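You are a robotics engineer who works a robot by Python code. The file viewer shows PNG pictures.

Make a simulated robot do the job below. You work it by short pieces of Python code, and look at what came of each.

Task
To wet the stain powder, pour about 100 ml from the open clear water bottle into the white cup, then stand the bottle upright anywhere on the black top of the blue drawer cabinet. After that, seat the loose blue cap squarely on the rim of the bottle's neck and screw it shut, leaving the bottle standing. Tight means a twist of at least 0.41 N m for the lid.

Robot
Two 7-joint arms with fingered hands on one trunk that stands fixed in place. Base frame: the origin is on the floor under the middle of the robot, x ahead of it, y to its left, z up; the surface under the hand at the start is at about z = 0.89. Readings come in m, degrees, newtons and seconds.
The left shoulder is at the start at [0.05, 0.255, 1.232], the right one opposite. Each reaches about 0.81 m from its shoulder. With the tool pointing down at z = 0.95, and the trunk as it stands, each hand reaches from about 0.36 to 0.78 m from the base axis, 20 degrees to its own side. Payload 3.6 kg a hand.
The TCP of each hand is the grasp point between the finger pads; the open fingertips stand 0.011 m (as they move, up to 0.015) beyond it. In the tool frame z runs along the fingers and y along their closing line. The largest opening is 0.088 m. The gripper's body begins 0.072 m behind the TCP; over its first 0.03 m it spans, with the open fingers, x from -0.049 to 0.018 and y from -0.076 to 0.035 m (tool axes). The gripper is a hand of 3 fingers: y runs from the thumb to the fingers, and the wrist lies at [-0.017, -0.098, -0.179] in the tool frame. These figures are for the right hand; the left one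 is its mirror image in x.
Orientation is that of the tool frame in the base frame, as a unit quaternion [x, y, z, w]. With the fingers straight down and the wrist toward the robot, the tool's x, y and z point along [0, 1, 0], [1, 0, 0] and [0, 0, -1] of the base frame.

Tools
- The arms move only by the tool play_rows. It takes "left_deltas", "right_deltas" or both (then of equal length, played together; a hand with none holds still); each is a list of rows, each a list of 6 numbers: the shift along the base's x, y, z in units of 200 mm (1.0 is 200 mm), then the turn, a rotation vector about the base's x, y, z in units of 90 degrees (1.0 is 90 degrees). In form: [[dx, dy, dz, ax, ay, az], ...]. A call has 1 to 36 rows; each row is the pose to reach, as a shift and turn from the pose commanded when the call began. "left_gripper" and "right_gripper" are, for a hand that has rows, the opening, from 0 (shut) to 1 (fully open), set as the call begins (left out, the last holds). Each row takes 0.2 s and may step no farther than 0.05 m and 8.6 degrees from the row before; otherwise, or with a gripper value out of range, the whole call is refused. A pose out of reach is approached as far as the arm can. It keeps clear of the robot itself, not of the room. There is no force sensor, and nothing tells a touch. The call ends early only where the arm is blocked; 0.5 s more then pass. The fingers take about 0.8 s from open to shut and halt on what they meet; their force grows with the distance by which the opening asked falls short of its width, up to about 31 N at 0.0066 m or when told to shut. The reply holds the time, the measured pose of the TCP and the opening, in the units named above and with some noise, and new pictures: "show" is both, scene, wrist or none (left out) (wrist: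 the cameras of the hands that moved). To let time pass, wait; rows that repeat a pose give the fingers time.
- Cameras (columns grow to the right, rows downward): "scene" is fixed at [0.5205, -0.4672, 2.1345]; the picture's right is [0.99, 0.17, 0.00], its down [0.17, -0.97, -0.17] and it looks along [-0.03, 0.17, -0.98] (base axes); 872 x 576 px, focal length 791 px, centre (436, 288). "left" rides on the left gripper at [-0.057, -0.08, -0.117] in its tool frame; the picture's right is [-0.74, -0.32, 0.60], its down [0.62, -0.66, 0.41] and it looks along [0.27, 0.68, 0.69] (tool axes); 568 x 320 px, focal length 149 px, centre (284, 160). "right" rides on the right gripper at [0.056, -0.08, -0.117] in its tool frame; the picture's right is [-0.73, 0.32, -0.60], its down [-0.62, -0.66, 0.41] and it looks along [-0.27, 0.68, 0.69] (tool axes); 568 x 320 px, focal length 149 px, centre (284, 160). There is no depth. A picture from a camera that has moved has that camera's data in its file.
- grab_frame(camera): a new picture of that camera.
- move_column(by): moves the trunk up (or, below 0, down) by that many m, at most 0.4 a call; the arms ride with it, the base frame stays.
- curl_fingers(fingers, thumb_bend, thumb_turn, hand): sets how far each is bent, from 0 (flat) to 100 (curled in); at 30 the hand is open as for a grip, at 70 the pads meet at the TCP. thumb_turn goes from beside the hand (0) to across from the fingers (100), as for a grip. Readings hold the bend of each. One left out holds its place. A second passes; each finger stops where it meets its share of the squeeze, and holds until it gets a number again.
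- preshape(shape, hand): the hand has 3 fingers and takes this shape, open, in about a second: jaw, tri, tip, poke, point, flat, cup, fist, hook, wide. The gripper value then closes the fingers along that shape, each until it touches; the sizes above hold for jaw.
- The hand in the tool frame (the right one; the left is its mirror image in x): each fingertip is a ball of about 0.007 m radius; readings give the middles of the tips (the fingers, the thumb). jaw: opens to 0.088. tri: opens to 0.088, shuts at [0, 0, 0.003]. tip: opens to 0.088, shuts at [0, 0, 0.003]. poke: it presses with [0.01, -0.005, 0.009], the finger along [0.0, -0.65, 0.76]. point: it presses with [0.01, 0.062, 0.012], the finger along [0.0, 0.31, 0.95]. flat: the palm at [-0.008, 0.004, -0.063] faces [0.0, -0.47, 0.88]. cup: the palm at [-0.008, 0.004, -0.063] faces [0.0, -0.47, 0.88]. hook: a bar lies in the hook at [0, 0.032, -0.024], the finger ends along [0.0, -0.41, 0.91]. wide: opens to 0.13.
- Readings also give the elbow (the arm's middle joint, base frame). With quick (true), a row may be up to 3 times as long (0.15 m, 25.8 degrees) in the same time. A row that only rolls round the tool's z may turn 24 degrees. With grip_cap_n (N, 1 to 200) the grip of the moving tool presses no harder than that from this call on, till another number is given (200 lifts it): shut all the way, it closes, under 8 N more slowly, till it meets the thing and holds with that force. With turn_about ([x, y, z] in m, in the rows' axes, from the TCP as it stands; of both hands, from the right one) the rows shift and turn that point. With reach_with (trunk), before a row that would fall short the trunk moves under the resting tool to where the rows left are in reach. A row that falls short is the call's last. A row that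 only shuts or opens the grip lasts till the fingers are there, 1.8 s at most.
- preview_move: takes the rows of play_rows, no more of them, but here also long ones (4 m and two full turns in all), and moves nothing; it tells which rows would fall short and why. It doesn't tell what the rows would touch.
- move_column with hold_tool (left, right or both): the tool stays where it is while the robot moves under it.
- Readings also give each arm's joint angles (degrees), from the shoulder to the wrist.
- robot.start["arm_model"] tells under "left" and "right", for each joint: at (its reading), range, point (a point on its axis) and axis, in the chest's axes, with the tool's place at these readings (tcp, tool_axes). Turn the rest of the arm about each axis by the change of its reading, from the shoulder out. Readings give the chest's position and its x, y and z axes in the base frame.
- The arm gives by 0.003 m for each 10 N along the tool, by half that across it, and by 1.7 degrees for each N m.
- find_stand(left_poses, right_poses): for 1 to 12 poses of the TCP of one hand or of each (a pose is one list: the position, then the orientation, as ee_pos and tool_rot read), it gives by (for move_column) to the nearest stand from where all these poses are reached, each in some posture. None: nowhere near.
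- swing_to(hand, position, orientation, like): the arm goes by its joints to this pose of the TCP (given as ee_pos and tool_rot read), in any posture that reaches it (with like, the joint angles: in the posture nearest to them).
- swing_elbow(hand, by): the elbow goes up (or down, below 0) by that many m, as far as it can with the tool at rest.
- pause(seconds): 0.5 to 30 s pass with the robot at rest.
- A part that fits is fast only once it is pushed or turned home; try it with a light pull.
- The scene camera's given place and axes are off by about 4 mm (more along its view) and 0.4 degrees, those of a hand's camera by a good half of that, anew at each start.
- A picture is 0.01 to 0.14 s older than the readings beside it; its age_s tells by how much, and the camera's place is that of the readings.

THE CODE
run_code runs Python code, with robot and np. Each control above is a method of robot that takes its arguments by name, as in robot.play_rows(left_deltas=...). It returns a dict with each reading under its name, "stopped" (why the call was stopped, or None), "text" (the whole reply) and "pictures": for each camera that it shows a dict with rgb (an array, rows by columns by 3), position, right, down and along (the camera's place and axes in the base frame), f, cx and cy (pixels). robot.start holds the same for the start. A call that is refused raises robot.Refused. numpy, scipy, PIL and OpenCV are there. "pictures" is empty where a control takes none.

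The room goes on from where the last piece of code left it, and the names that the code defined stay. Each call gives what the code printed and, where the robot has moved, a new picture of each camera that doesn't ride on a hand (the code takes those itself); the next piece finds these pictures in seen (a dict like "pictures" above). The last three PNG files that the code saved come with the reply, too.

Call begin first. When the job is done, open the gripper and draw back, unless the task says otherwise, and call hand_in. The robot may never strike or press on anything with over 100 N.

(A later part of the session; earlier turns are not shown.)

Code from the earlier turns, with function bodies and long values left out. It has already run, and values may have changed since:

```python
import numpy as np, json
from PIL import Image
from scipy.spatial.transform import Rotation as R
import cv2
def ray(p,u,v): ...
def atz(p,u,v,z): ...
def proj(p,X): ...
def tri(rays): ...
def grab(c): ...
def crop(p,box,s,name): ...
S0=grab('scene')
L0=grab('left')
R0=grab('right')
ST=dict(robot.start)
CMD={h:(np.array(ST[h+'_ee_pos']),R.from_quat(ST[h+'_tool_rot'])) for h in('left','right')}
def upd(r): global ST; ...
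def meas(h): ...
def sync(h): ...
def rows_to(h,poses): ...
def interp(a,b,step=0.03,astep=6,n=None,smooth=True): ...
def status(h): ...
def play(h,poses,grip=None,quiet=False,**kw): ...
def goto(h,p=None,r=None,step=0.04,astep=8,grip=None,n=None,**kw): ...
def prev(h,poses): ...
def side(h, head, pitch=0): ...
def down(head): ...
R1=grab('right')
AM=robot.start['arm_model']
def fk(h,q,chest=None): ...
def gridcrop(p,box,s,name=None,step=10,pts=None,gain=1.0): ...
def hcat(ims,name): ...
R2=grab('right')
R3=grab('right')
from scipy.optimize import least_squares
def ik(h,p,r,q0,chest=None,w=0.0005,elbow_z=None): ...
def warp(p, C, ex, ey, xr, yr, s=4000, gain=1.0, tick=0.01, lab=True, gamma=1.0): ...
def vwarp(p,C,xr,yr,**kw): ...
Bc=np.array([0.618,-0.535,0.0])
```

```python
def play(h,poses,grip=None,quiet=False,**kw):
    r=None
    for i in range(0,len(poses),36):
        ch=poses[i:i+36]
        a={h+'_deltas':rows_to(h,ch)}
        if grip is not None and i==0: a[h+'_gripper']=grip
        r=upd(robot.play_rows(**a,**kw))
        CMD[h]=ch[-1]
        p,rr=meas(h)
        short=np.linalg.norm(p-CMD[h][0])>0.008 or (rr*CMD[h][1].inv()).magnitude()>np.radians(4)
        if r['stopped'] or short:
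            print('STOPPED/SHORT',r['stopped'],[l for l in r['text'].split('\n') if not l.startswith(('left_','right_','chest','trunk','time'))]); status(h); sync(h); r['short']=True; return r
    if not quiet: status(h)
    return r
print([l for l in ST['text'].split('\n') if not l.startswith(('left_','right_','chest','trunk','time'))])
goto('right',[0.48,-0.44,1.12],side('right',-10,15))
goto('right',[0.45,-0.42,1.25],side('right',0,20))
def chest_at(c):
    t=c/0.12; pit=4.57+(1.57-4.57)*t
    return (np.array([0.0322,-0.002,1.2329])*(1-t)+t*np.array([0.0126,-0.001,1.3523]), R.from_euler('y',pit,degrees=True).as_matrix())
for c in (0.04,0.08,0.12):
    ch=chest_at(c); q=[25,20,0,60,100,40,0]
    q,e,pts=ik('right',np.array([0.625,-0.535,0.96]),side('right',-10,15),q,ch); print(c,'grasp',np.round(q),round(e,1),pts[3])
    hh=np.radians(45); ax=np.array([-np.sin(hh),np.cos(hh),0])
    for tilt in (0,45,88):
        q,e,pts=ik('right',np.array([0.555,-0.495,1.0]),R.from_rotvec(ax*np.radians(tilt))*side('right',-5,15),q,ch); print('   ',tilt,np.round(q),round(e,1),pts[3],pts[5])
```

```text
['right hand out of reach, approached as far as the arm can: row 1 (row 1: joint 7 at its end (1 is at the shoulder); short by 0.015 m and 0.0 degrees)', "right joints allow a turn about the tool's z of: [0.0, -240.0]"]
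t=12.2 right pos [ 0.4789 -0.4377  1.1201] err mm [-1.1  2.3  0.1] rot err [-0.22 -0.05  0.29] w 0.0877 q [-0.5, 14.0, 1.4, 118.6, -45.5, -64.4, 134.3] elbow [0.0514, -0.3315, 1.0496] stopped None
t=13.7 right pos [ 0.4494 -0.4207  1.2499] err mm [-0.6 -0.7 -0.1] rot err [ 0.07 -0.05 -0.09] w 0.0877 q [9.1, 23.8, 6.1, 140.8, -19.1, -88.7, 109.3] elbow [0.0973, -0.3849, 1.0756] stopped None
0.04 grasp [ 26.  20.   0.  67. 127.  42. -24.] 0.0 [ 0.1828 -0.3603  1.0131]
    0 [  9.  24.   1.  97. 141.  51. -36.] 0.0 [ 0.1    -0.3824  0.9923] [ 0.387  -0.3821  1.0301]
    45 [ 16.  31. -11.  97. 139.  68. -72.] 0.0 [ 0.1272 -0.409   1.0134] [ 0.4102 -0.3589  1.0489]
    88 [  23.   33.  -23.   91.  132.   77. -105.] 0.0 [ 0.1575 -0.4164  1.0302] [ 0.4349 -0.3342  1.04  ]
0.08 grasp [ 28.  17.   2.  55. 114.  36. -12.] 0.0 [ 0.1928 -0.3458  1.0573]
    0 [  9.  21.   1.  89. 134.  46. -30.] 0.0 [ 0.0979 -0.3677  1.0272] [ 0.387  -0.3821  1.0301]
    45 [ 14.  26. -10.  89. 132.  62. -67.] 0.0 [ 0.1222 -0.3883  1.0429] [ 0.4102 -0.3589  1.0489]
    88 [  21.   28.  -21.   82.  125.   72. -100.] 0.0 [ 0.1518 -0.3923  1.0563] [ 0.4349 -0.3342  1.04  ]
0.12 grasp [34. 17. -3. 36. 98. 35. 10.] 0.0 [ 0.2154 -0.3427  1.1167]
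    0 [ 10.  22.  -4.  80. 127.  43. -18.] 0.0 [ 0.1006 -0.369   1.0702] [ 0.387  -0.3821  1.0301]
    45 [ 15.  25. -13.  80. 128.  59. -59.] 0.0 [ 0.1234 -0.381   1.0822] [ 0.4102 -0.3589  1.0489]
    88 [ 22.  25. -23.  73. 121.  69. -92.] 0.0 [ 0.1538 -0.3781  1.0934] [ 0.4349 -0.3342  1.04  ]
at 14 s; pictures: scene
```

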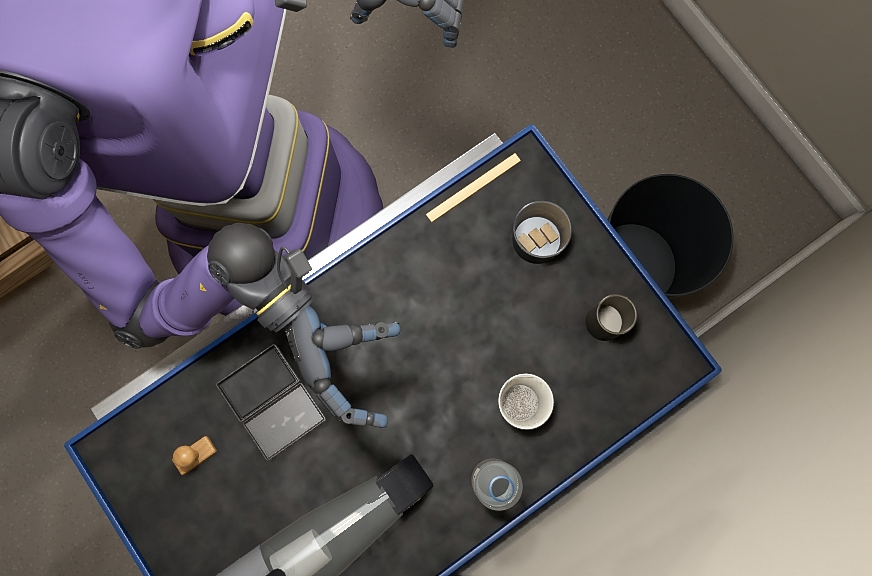

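```python
qA=[12,20,0,100,-60,-15,150]
pA,rA,pts=fk('right',qA); print(pA,rA.as_matrix(),pts[3])
prev('right',interp(CMD['right'],(pA,rA),0.04,8))
```

```text
[ 0.5855 -0.3601  1.2083] [[-0.217   0.3426  0.9141]
 [ 0.3281 -0.8563  0.3989]
 [ 0.9194  0.3865  0.0734]] [ 0.1118 -0.3606  1.0694]
every row is in reach
right fingertips at the last pose, as now bent (base frame): [[0.603, -0.399, 1.238], [0.607, -0.405, 1.22], [0.568, -0.316, 1.189]]
at 14 s; pictures: scene
```

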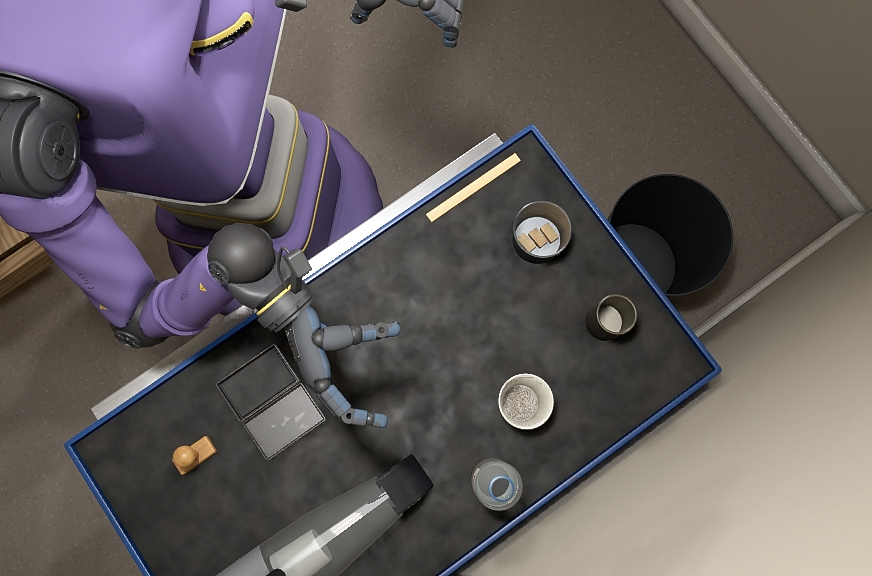

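```python
goto('right',pA+[-0.01,0.02,0.03],rA)
q=list(ST['right_joint angles'])
like=[q[0],q[1],q[2],q[3],q[4]+180,-q[5],q[6]-180]; print(like)
p,r=CMD['right']
try:
    rr=upd(robot.swing_to(hand='right',position=list(map(float,p)),orientation=list(map(float,r.as_quat())),like=list(map(float,like))))
    status('right')
except robot.Refused as e: print('refused',e)
```

```text
t=15.8 right pos [ 0.5755 -0.3396  1.24  ] err mm [0.  0.5 1.7] rot err [-0.03  0.1   0.15] w 0.0877 q [11.6, 18.3, -0.1, 108.2, -41.4, -19.7, 128.8] elbow [0.1119, -0.3539, 1.0667] stopped None
[11.6, 18.3, -0.1, 108.2, 138.6, 19.7, -51.19999999999999]
t=20.7 right pos [ 0.5749 -0.3408  1.2376] err mm [-0.6 -0.7 -0.7] rot err [-0.07 -0.08  0.1 ] w 0.0877 q [31.7, 55.7, -47.3, 108.1, 126.7, 54.8, -1.8] elbow [0.1434, -0.5004, 1.1938] stopped None
at 21 s; pictures: scene
```

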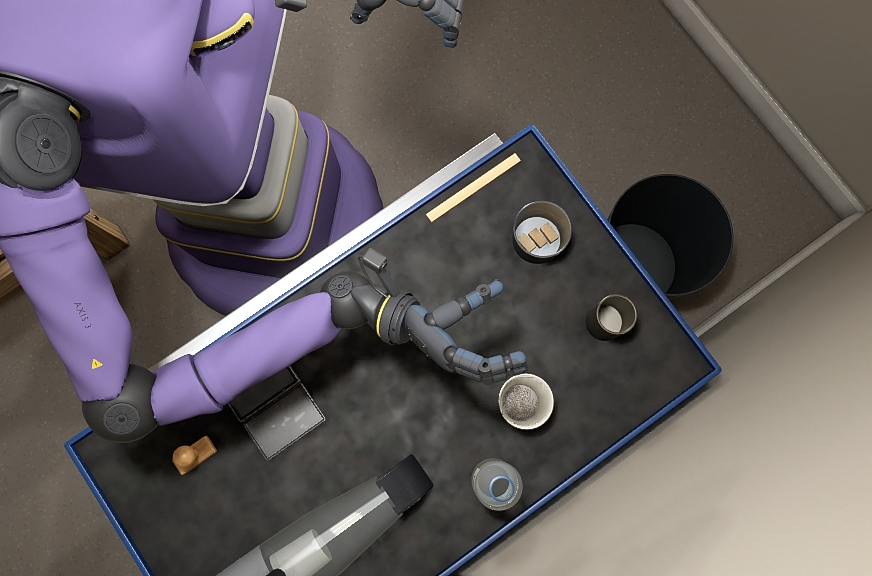

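```python
def look(c,t=0.5):
    upd(robot.pause(seconds=t)); return grab(c)
goto('right',[0.53,-0.40,1.12],side('right',15,15))
r=upd(robot.move_column(by=-0.04,hold_tool='right')); status('right'); print(ST['chest position'])
goto('right',[0.53,-0.44,1.03],side('right',-10,15))
R4=look('right')
goto('right',[0.51,-0.44,0.97],side('right',-25,5))
R5=look('right')
hcat([R4['rgb'],R5['rgb']],'a.png')
```

```text
t=22.3 right pos [ 0.5296 -0.401   1.1189] err mm [-0.4 -1.  -1.1] rot err [ 0.3   0.12 -0.12] w 0.0877 q [22.7, 63.2, -46.9, 114.5, 156.7, 64.6, -5.1] elbow [0.1073, -0.5219, 1.2059] stopped None
t=23.6 right pos [ 0.5305 -0.4012  1.1213] err mm [ 0.5 -1.2  1.3] rot err [ 0.15  0.1  -0.1 ] w 0.0877 q [25.5, 66.8, -44.6, 120.3, 162.8, 67.4, -8.8] elbow [0.1074, -0.5323, 1.1946] stopped None
[0.0175, -0.0015, 1.314]
t=24.9 right pos [ 0.5311 -0.4374  1.0298] err mm [ 1.1  2.6 -0.2] rot err [ 0.02 -0.24 -0.23] w 0.0877 q [23.7, 47.9, -46.2, 101.8, 149.6, 85.9, -3.3] elbow [0.135, -0.4714, 1.1104] stopped None
t=26.6 right pos [ 0.5106 -0.4391  0.9691] err mm [ 0.6  0.9 -0.9] rot err [ 0.13 -0.05  0.07] w 0.0877 q [23.3, 34.2, -49.1, 82.3, 135.0, 95.1, 12.8] elbow [0.149, -0.4118, 1.0696] stopped None
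at 27 s; pictures: scene, a.png
```

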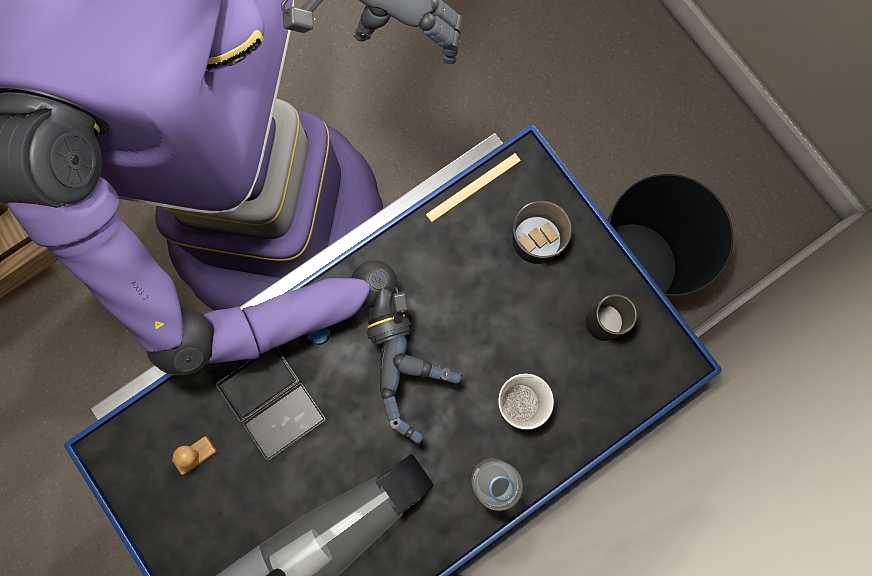

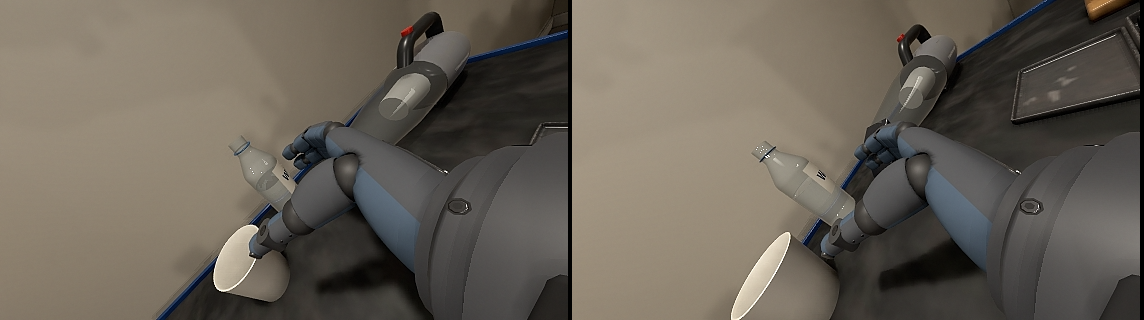

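```python
print(R5['position'],R4['position'])
Cc=np.array([0.642,-0.41,0])
hcat([vwarp(R5,Bc,(-0.05,0.05),(0.86,1.09),s=3500),vwarp(R5,Cc,(-0.055,0.055),(0.85,1.0),s=3500),vwarp(R4,Cc,(-0.055,0.055),(0.83,1.02),s=3500)],'a.png')
```

```text
[ 0.4428 -0.3204  1.0369] [ 0.449  -0.3439  1.1147]
at 27 s; pictures: a.png
```

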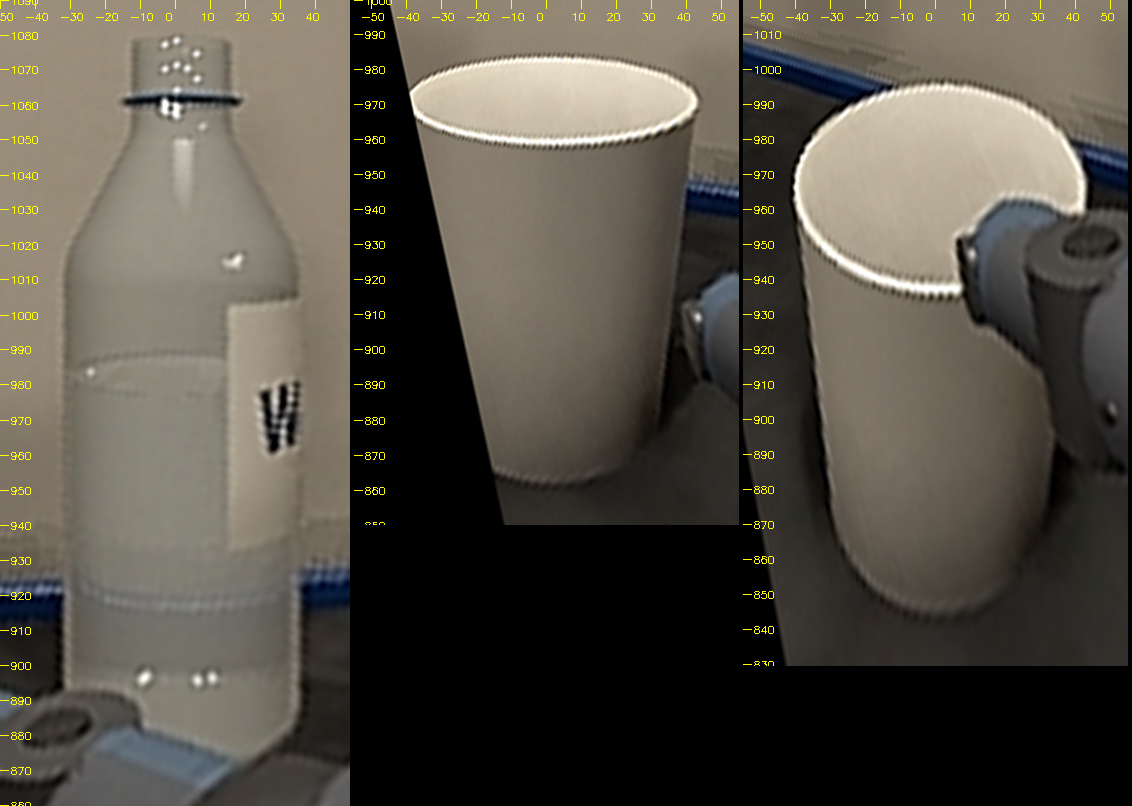

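```python
S1=grab('scene'); p,r=meas('right'); M=r.as_matrix()
im=warp(S1,p,M[:,2],-M[:,1],(-0.13,0.05),(-0.08,0.10),s=4000,gain=1.5)
for cz in(-0.01,-0.025): cv2.circle(im,(int((cz+0.13)*4000),int(0.10*4000)),int(0.0335*4000),(255,0,0),1)
Image.fromarray(im).save('a.png')
print(atz(S0,501.6,488.6,1.061),atz(S0,526.3,401.5,0.973))
```

```text
[ 0.6193 -0.5303  1.061 ] [ 0.6434 -0.4077  0.973 ]
at 27 s; pictures: a.png
```

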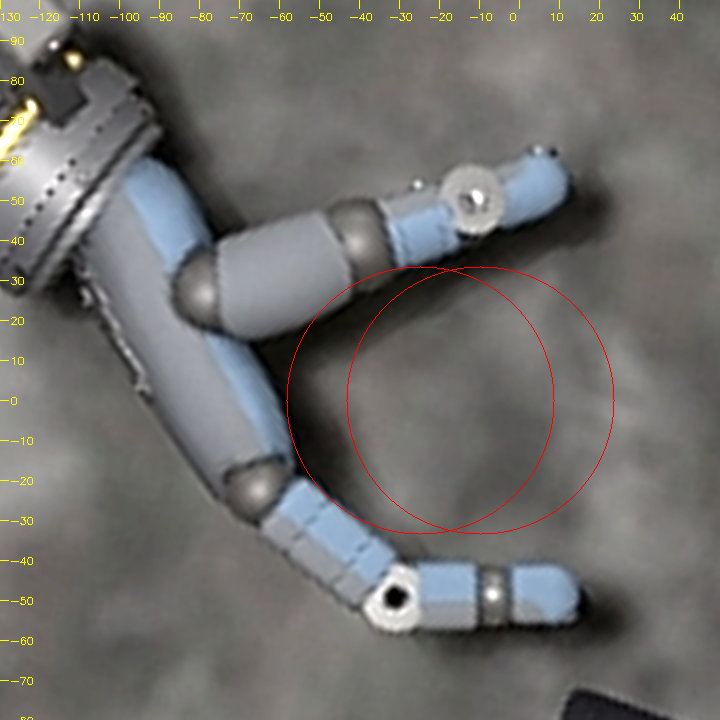

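```python
n=np.array([-0.703,0.712])
def dback(P): return (np.array(P)[:2]-[0.9458,-0.3043])@n
for uv in [(697,337),(780,274),(863,212)]:
    print([ (z,round(dback(atz(S0,*uv,z)),3)) for z in (0,0.06,0.1,0.15)])
for uv in [(721,371),(600,458),(500,531),(441,575)]: print(dback(atz(S0,*uv,0.895)))
gridcrop(S0,(660,190,872,400),4,'a.png',step=20)
```

```text
[(0, np.float64(-0.021)), (0.06, np.float64(-0.016)), (0.1, np.float64(-0.012)), (0.15, np.float64(-0.007))]
[(0, np.float64(-0.014)), (0.06, np.float64(-0.009)), (0.1, np.float64(-0.005)), (0.15, np.float64(-0.0))]
[(0, np.float64(-0.009)), (0.06, np.float64(-0.004)), (0.1, np.float64(-0.0)), (0.15, np.float64(0.004))]
0.0007701777694066569
0.0020346687536932527
0.0017439077010802696
0.00048652115650570614
at 27 s; pictures: a.png
```

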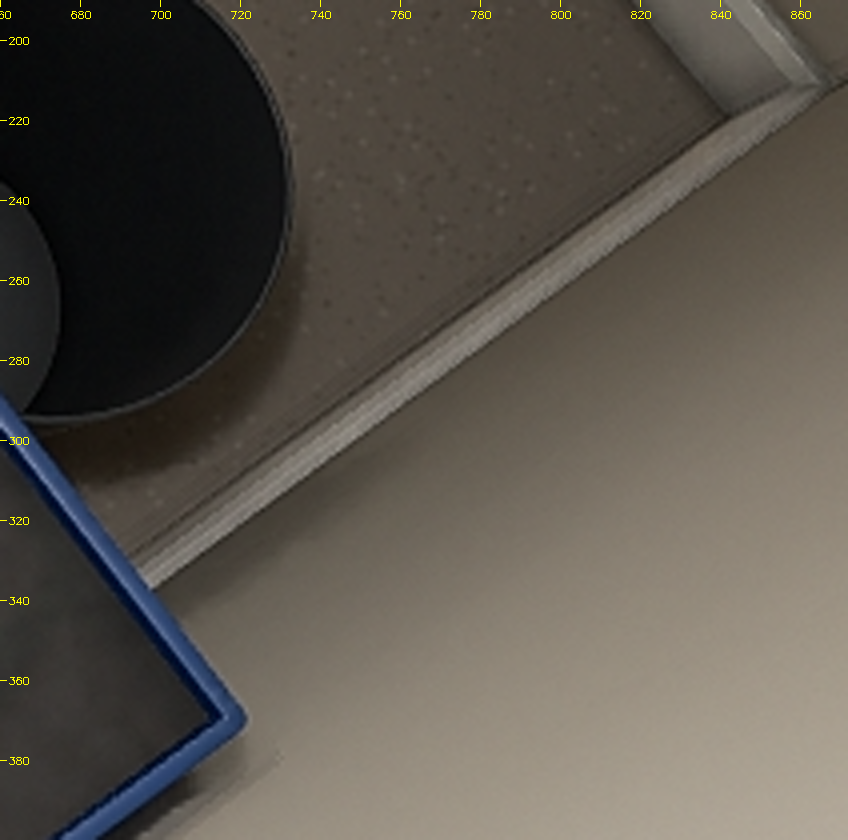

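```python
Bc=np.array([0.6165,-0.534,0.0])
GH=-14; rg=side('right',GH,10); fw=np.array([np.cos(np.radians(GH)),np.sin(np.radians(GH)),0])
pg=Bc+fw*0.012+[0,0,0.958]
goto('right',[0.52,-0.46,1.0],side('right',-20,10))
goto('right',pg-fw*0.075+[0,0,0.04],rg)
R6=look('right'); S2=grab('scene')
p,r=meas('right'); M=r.as_matrix()
im=warp(S2,p,fw,[-fw[1],fw[0],0],(-0.10,0.14),(-0.10,0.12),s=2500,gain=1.5,tick=0.02)
hcat([im,vwarp(R6,Bc,(-0.05,0.05),(0.88,1.09),s=2600)],'a.png')
```

```text
t=28.0 right pos [ 0.5194 -0.4599  1.0001] err mm [-0.6  0.1  0.1] rot err [ 0.03 -0.03 -0.12] w 0.0877 q [23.6, 42.4, -47.6, 92.0, 143.1, 91.4, 5.6] elbow [0.1431, -0.4489, 1.0914] stopped None
t=29.1 right pos [ 0.5555 -0.5186  0.9961] err mm [ 0.1  0.2 -1.9] rot err [ 0.16 -0.04  0.04] w 0.0877 q [25.6, 47.0, -45.4, 82.6, 145.4, 73.8, 8.6] elbow [0.1414, -0.4656, 1.1076] stopped None
at 30 s; pictures: scene, a.png
```

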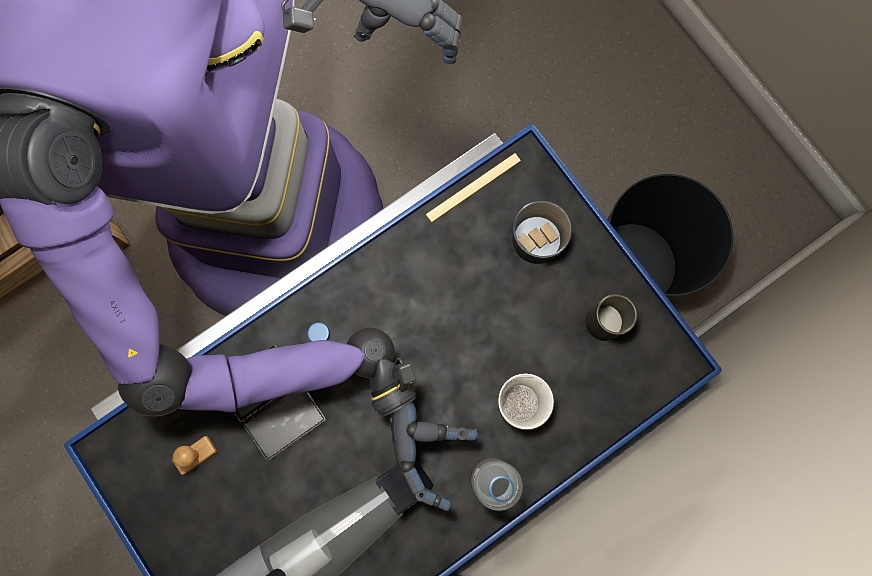

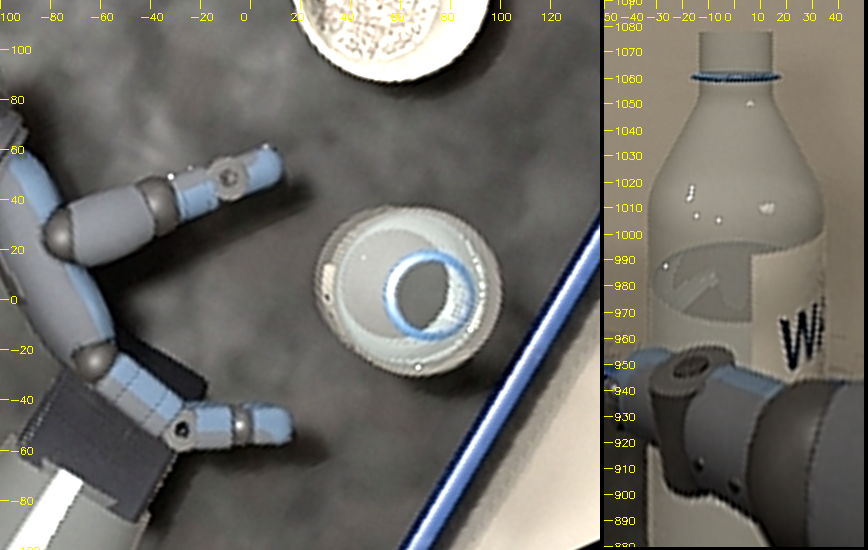

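```python
goto('right',pg-fw*0.02+[0,0,0.025],rg,step=0.015)
goto('right',pg,rg,step=0.012)
R7=look('right'); S2=grab('scene')
p,r=meas('right')
im=warp(S2,p,fw,[-fw[1],fw[0],0],(-0.12,0.08),(-0.10,0.12),s=2500,gain=1.5,tick=0.02)
hcat([im,vwarp(R7,Bc,(-0.05,0.05),(0.88,1.09),s=2600)],'a.png')
```

```text
t=31.1 right pos [ 0.6094 -0.5323  0.9824] err mm [ 0.7 -0.2 -0.6] rot err [ 0.08  0.13 -0.19] w 0.0877 q [35.2, 38.7, -47.6, 62.7, 142.8, 64.1, 10.9] elbow [0.1909, -0.4329, 1.1074] stopped None
t=32.4 right pos [ 0.6298 -0.5371  0.9579] err mm [ 1.7 -0.2 -0.1] rot err [ 0.06 -0.03 -0.2 ] w 0.0878 q [39.8, 32.4, -49.0, 47.2, 138.0, 57.5, 16.8] elbow [0.219, -0.402, 1.1085] stopped None
at 33 s; pictures: scene, a.png
```

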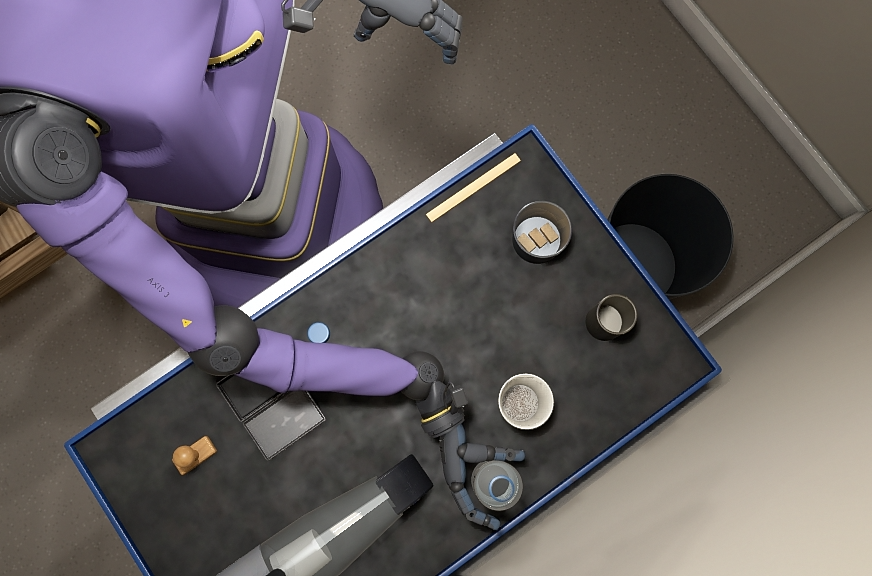

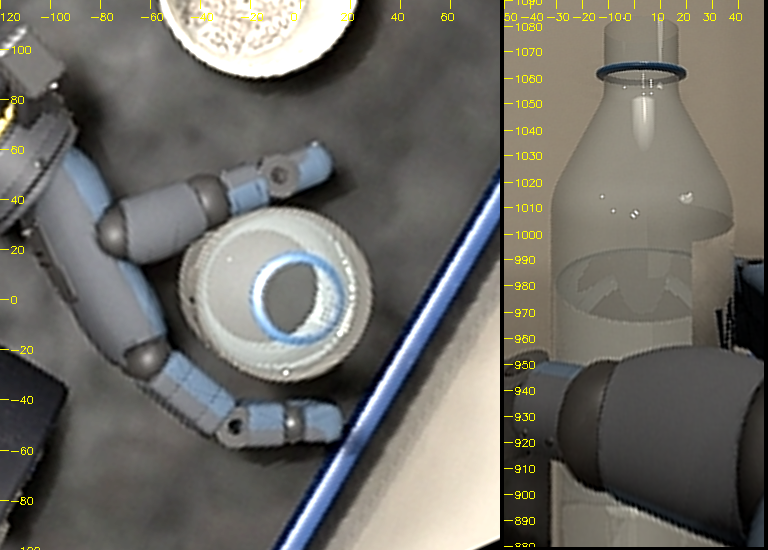

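```python
pg2=pg-fw*0.004
goto('right',pg2,rg,n=3)
play('right',[CMD['right']]*6,grip=0.0,grip_cap_n=6)
print(ST['right_fingertips'],ST['right_bend'])
play('right',[CMD['right']]*4,grip=0.0,grip_cap_n=25)
print(ST['right_fingertips'],ST['right_bend'])
R8=look('right'); S2=grab('scene')
p,r=meas('right')
im=warp(S2,p,fw,[-fw[1],fw[0],0],(-0.12,0.08),(-0.10,0.12),s=2500,gain=1.5,tick=0.02)
hcat([im,vwarp(R8,Bc,(-0.05,0.05),(0.88,1.09),s=2600)],'a.png')
```

```text
t=33.8 right pos [ 0.6248 -0.5363  0.9577] err mm [ 0.5 -0.4 -0.3] rot err [ 0.14  0.05 -0.29] w 0.0878 q [38.7, 33.1, -48.7, 49.1, 138.3, 58.5, 16.3] elbow [0.2125, -0.4042, 1.1035] stopped None
t=36.4 right pos [ 0.6251 -0.537   0.9571] err mm [ 0.8 -1.1 -0.9] rot err [ 0.07  0.05 -0.2 ] w 0.061 q [38.8, 33.0, -48.7, 48.8, 138.1, 58.3, 16.5] elbow [0.2127, -0.4051, 1.1051] stopped None
[[0.01, 0.0325, 0.0032], [-0.0101, 0.0321, 0.0035], [0.0002, -0.0417, 0.0027]] [47.0, 38.0, 98.0]
t=37.3 right pos [ 0.625  -0.5367  0.9572] err mm [ 0.7 -0.8 -0.8] rot err [ 0.07  0.05 -0.2 ] w 0.0581 q [38.8, 33.0, -48.8, 48.8, 138.1, 58.4, 16.5] elbow [0.214, -0.4079, 1.1066] stopped None
[[0.01, 0.0325, 0.0032], [-0.0101, 0.0321, 0.0035], [0.0009, -0.0388, 0.0034]] [48.0, 39.0, 99.0]
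at 38 s; pictures: scene, a.png
```

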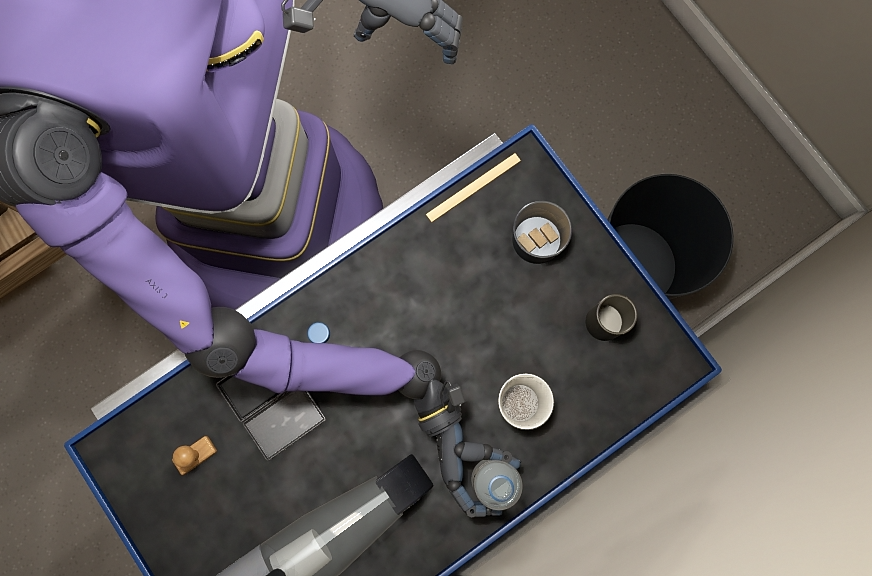

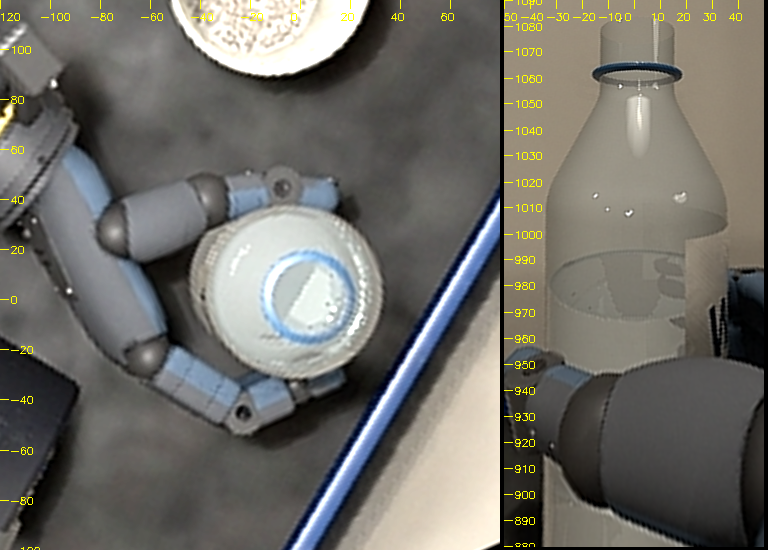

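```python
R8=look('right',2.0); p8,r8=meas('right')
ZT=0.887
b_org=r8.inv().apply(np.array([Bc[0],Bc[1],ZT])-p8); b_ax=r8.inv().apply([0,0,1.])
print(b_org,b_ax)
goto('right',CMD['right'][0]+[-0.005,0.005,0.045],n=10)
R9=look('right',2.0)
print(ST['right_fingertips'])
hcat([gridcrop(R8,(110,40,300,240),3,step=20,gain=1.3),gridcrop(R9,(110,40,300,240),3,step=20,gain=1.3)],'a.png')
```

```text
[-0.0708 -0.0004  0.0036] [ 0.9846 -0.001  -0.1749]
t=42.1 right pos [ 0.6198 -0.5318  1.0022] err mm [ 0.5 -0.9 -0.8] rot err [ 0.14  0.05 -0.29] w 0.0574 q [37.1, 39.6, -47.5, 64.4, 145.0, 64.8, 7.9] elbow [0.196, -0.4401, 1.1144] stopped None
[[0.0102, 0.0308, 0.0041], [-0.0101, 0.0311, 0.0044], [-0.0002, -0.0373, 0.0036]]
at 44 s; pictures: scene, a.png
```

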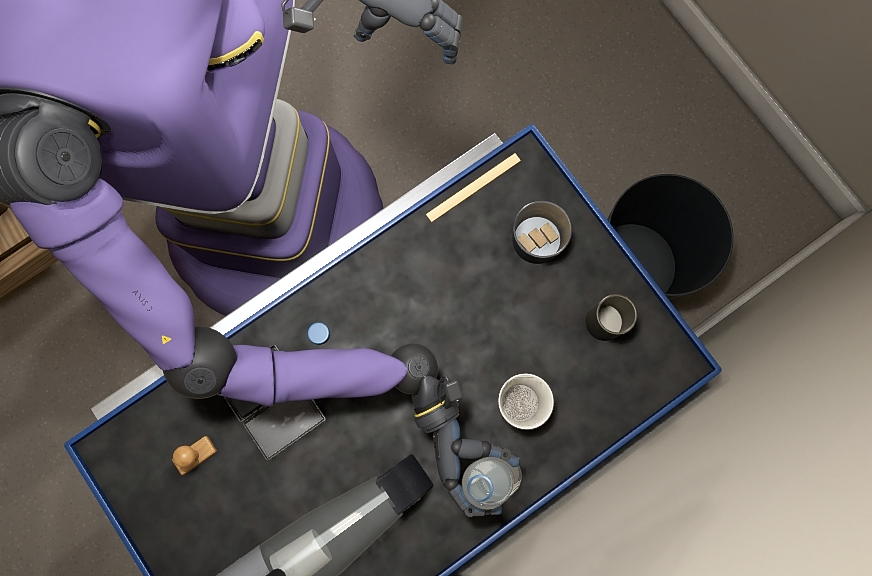

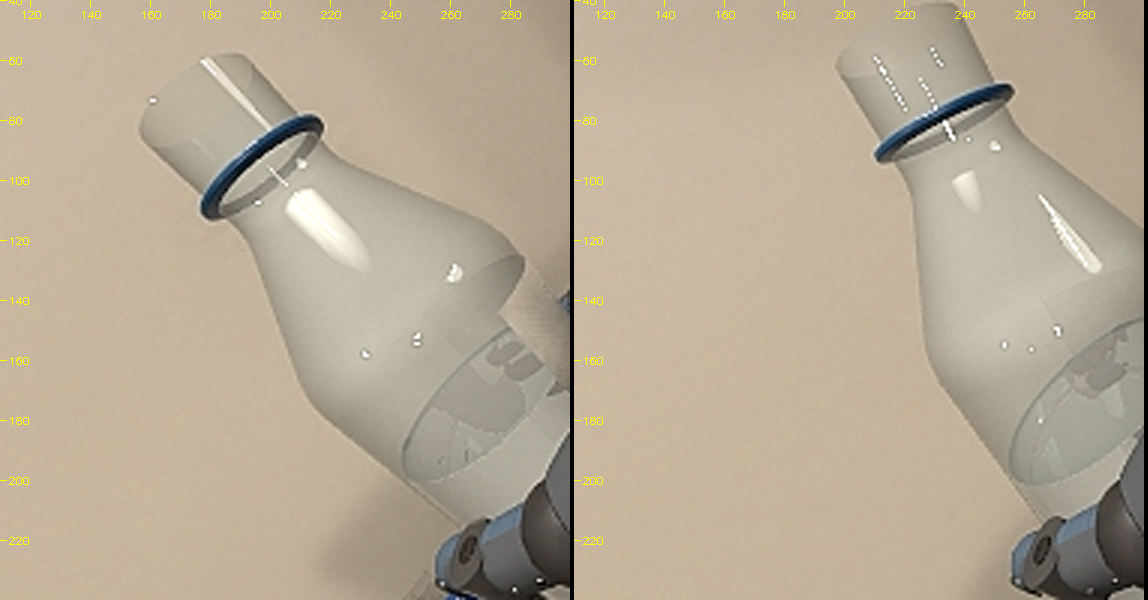

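```python
R10=look('right',2.0); S3=grab('scene'); print(ST['right_fingertips'],ST['right_grip_width'])
hcat([gridcrop(R10,(170,20,400,320),3,step=20,gain=1.4,),gridcrop(S3,(420,420,540,540),6,step=20,gain=1.5)],'a.png')
```

```text
[[0.0102, 0.0308, 0.0041], [-0.0101, 0.0311, 0.0044], [-0.0002, -0.0373, 0.0036]] 0.0566
at 46 s; pictures: scene, a.png
```

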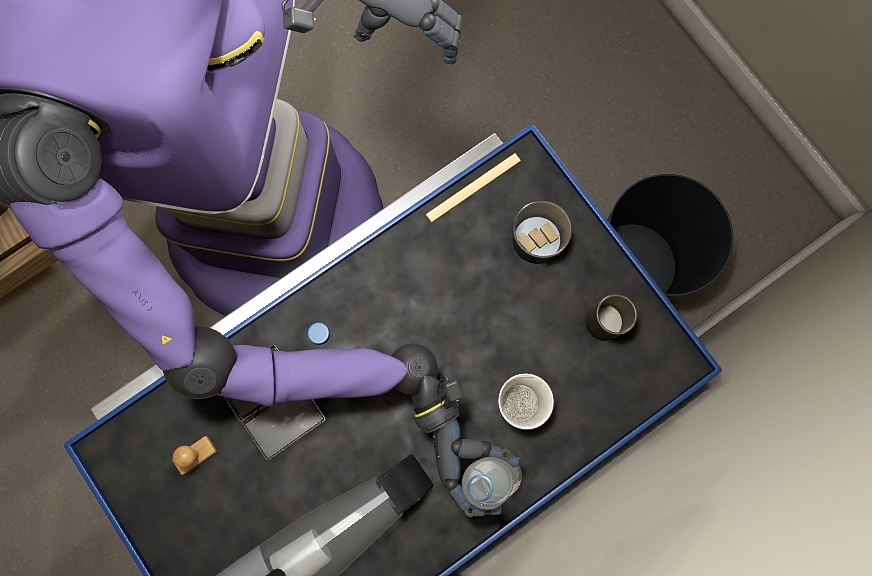

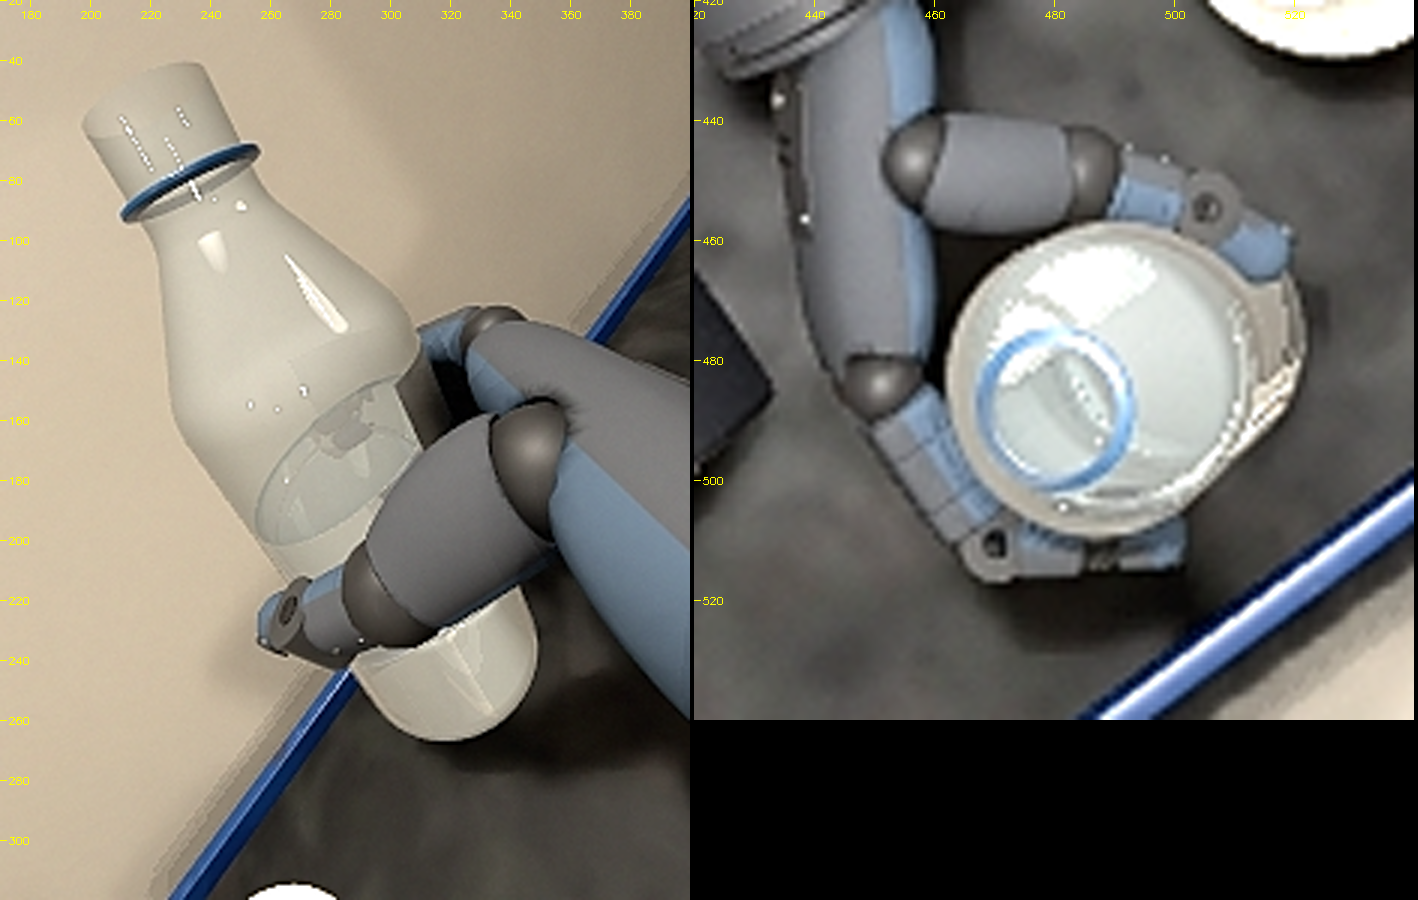

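```python
from scipy.interpolate import PchipInterpolator
from scipy.ndimage import map_coordinates
PH=np.array([0,0.004,0.012,0.115,0.124,0.133,0.143,0.153,0.163,0.169,0.191])
PR=np.array([0.028,0.032,0.0335,0.0335,0.0333,0.0315,0.0265,0.021,0.0158,0.014,0.014])
def frame(ax):
    ax=np.array(ax)/np.linalg.norm(ax); t=np.array([0,1,0.]) if abs(ax[1])<0.9 else np.array([1.,0,0])
    e1=np.cross(t,ax);e1/=np.linalg.norm(e1); return np.c_[e1,np.cross(ax,e1),ax]
def sil(p,org,ax,hs,pr=None):
    f=PchipInterpolator(PH,PR if pr is None else pr); r=f(hs); dr=f(hs,1)
    F=frame(ax); c=F.T@(p['position']-org); rho=np.hypot(c[0],c[1]); tc=np.arctan2(c[1],c[0])
    d=np.arccos(np.clip((r-dr*(hs-c[2]))/rho,-1,1)); P=[];N=[]
    for s in(1,-1):
        th=tc+s*d
        X=np.c_[r*np.cos(th),r*np.sin(th),hs]@F.T+org; n=np.c_[np.cos(th),np.sin(th),-dr]@F.T
        a=proj(p,X); b=proj(p,X+1e-4*n); t=proj(p,X+1e-4*(np.c_[dr*np.cos(th),dr*np.sin(th),np.ones_like(th)]@F.T))-a
        nn=np.c_[t[:,1],-t[:,0]]; nn/=np.linalg.norm(nn,axis=1)[:,None]; nn*=np.sign((nn*(b-a)).sum(1))[:,None]
        P.append(a);N.append(nn)
    return np.vstack(P),np.vstack(N)
def circ(org,ax,h,r,n=60):
    F=frame(ax);t=np.linspace(0,2*np.pi,n,endpoint=False)
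    return np.c_[r*np.cos(t),r*np.sin(t),np.full(n,h)]@F.T+org
def overlay(p,org,ax,box,s,extra=[],gain=1.3):
    P,_=sil(p,org,ax,np.arange(0.002,0.191,0.003))
    pts=[(P,(255,0,0)),(proj(p,circ(org,ax,PH[-1],PR[-1],30)),(255,0,0)),(proj(p,circ(org,ax,HR,RR,30)),(255,255,0)),(proj(p,circ(org,ax,0,PR[0],30)),(255,0,0))]+extra
    return gridcrop(p,box,s,step=20,pts=pts,gain=gain)
HR=0.1735;RR=0.0155
o=np.array([Bc[0],Bc[1],ZT]);az=np.array([0,0,1.])
hcat([overlay(R7,o,az,(140,40,360,280),3),overlay(R6,o,az,(150,100,320,280),4)],'a.png')
```

```text
at 46 s; pictures: a.png
```

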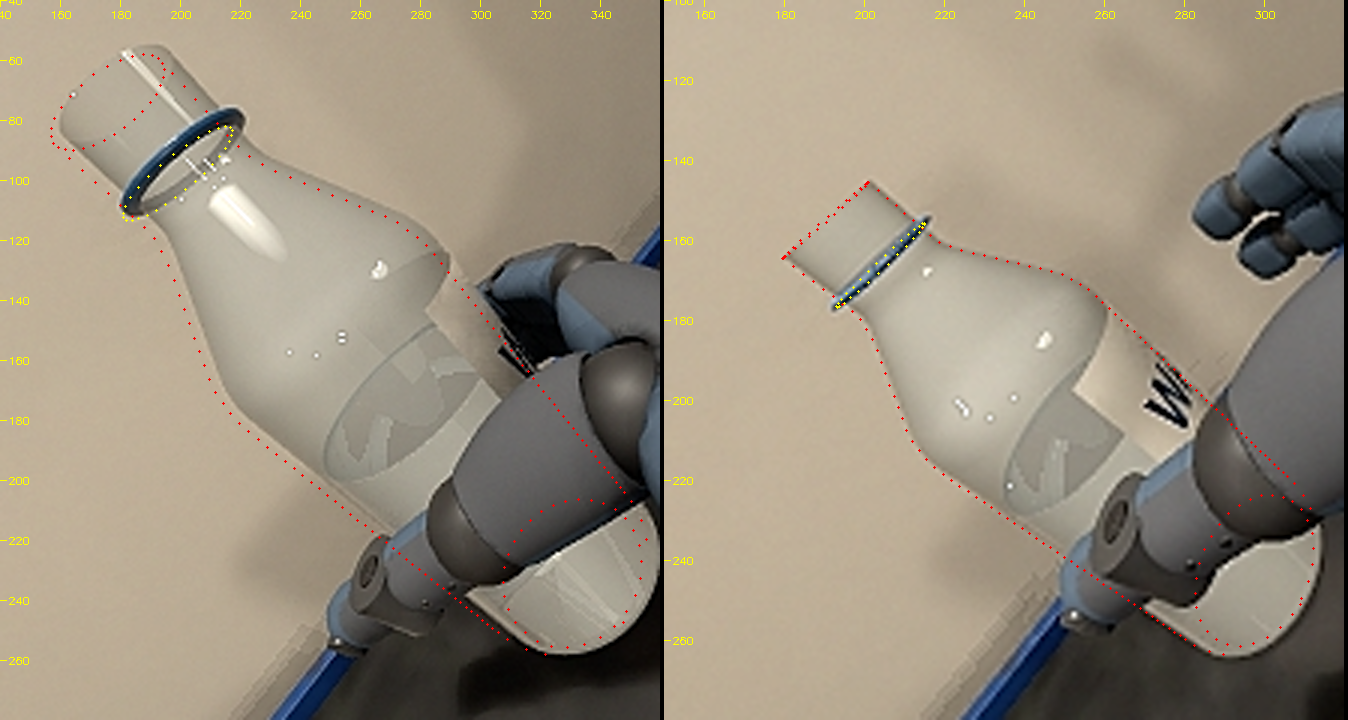

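```python
from scipy.ndimage import gaussian_filter
def feat(p):
    if 'feat' not in p:
        a=p['rgb'].astype(float)+8
        p['feat']=gaussian_filter(np.log(a[...,0]/a[...,2]),0.7)
        p['lum']=gaussian_filter(np.log(a.mean(2)),0.6)
    return p['feat']
def edges(p,P,N,w,mode='chroma'):
    F=feat(p); Lm=p['lum']; t=np.arange(-w,w+.01,0.25)
    Q=P[:,None]+t[None,:,None]*N[:,None]-0.5
    g=np.gradient(map_coordinates(F,[Q[...,1],Q[...,0]],order=1,mode='nearest'),0.25,axis=1)
    gl=np.gradient(map_coordinates(Lm,[Q[...,1],Q[...,0]],order=1,mode='nearest'),0.25,axis=1)
    sc=np.clip(g,0,None)*2+np.abs(gl)*0.6 if mode=='chroma' else np.abs(gl)
    sc=gaussian_filter(sc,(0,1.5)); i=sc.argmax(1)
    return P+t[i][:,None]*N, sc.max(1), (i>0)&(i<len(t)-1)
handpoly=np.array([(248,248),(252,228),(262,216),(281,208),(290,190),(312,165),(300,165),(280,155),(284,135),(320,118),(350,119),(445,168),(500,143),(568,128),(568,320),(428,320),(412,275),(370,238),(352,210),(318,232),(292,246),(258,262)],np.int32)
closedpoly=np.array([(252,232),(256,215),(284,198),(296,175),(312,158),(306,150),(306,126),(335,118),(360,125),(445,168),(500,143),(568,128),(568,320),(428,320),(412,275),(370,238),(354,206),(318,235),(286,247),(260,240)],np.int32)
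def mk(poly):
    m=np.zeros((320,568),np.uint8); cv2.fillPoly(m,[poly],1); return cv2.dilate(m,np.ones((5,5),np.uint8))
M_open,M_closed=mk(handpoly),mk(closedpoly)
HS=np.r_[np.arange(0.002,0.168,0.002),np.arange(0.179,0.1895,0.001)]
def vis(P,M,shape=(320,568)):
    u=np.clip(P[:,0].astype(int),0,shape[1]-1);v=np.clip(P[:,1].astype(int),0,shape[0]-1)
    ok=(P[:,0]>4)&(P[:,0]<shape[1]-4)&(P[:,1]>4)&(P[:,1]<shape[0]-4)
    return ok&(M[v,u]==0) if M is not None else ok
def toprim(p,org,ax,H=None):
    # near half of the top rim seen from below / far half seen from above = the outline at the end of the neck
    H=PH[-1] if H is None else H
    F=frame(ax);c=F.T@(p['position']-org);tc=np.arctan2(c[1],c[0])+(0 if c[2]<H else np.pi)
    th=tc+np.linspace(-1.1,1.1,15); X=np.c_[PR[-1]*np.cos(th),PR[-1]*np.sin(th),np.full(15,H)]@F.T+org
    a=proj(p,X);t=np.gradient(a,axis=0);nn=np.c_[t[:,1],-t[:,0]];nn/=np.linalg.norm(nn,axis=1)[:,None]
    nn*=np.sign((nn*(proj(p,X+1e-4*F[:,2])-a)).sum(1))[:,None]
    return a,nn
def model(p,org,ax,pr=None,H=None):
    P,N=sil(p,org,ax,HS,pr);a,n=toprim(p,org,ax,H);return np.vstack([P,a]),np.vstack([N,n])
views=[R7,R6,R5,R3,R4]
x=np.r_[np.zeros(3*len(views)),PR,PH[-1]]
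def unpack(x):
    pr=x[3*len(views):-1].copy(); pr[3]=pr[2]; pr[-1]=pr[-2]
    return [o+x[3*i:3*i+3] for i in range(len(views))],pr,x[-1]
x0=x.copy()
for w in(5,3,2,1.5):
    os_,pr,H=unpack(x);obs=[]
    for p,oo in zip(views,os_):
        P,N=model(p,oo,az,pr,H);E,s,ok=edges(p,P,N,w);ok&=vis(P,M_open)&(s>0.02);obs.append((E,N,ok))
    def f(x):
        os_,pr,H=unpack(x);res=[]
        for p,oo,(E,N,ok) in zip(views,os_,obs):
            P,_=model(p,oo,az,pr,H);res.append(((P-E)*N).sum(1)[ok])
        offs=x[:3*len(views)].reshape(-1,3)
        return np.concatenate(res+[(offs-offs.mean(0)).ravel()*1000,offs.mean(0)*300,(x-x0)[3*len(views):]*100])
    s=least_squares(f,x,loss='soft_l1',f_scale=0.4,x_scale=1e-3);x=s.x;print(w,np.median(np.abs(s.fun)),len(s.fun))
os_,pr,H=unpack(x);print(np.array(os_),pr,H)
```

```text
5 0.45665444476704886 735
3 0.47894839565591546 735
2 0.3254365314830116 642
1.5 0.27121465680486534 628
[[ 0.6116 -0.5314  0.8851]
 [ 0.6134 -0.5318  0.8862]
 [ 0.6131 -0.531   0.8853]
 [ 0.6166 -0.5314  0.8845]
 [ 0.6152 -0.5324  0.8843]] [0.0366 0.0325 0.0319 0.0319 0.0323 0.0312 0.0265 0.0211 0.0158 0.0136
 0.0136] 0.1912941898011329
at 46 s; pictures: none, as the robot has not moved
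```

```python
ims=[]
for p,oo,(E,N,ok),box,s in zip(views,os_,obs,[(150,40,370,270),(170,130,330,280)],[3,4]):
    P,_=model(p,oo,az,pr,H)
    ims.append(gridcrop(p,box,s,step=20,pts=[(P,(255,0,0)),(E[ok],(0,0,255))],gain=1.3))
hcat(ims,'a.png')
im=warp(S0,[0.619,-0.531,0.983],[1,0,0],[0,1,0],(-0.045,0.045),(-0.045,0.045),s=7000,gain=1.5)
im2=warp(R7,[0.614,-0.533,0.983],[1,0,0],[0,1,0],(-0.045,0.045),(-0.045,0.045),s=7000,gain=1.5)
hcat([im,im2],'b.png')
```

```text
at 46 s; pictures: a.png, b.png
```

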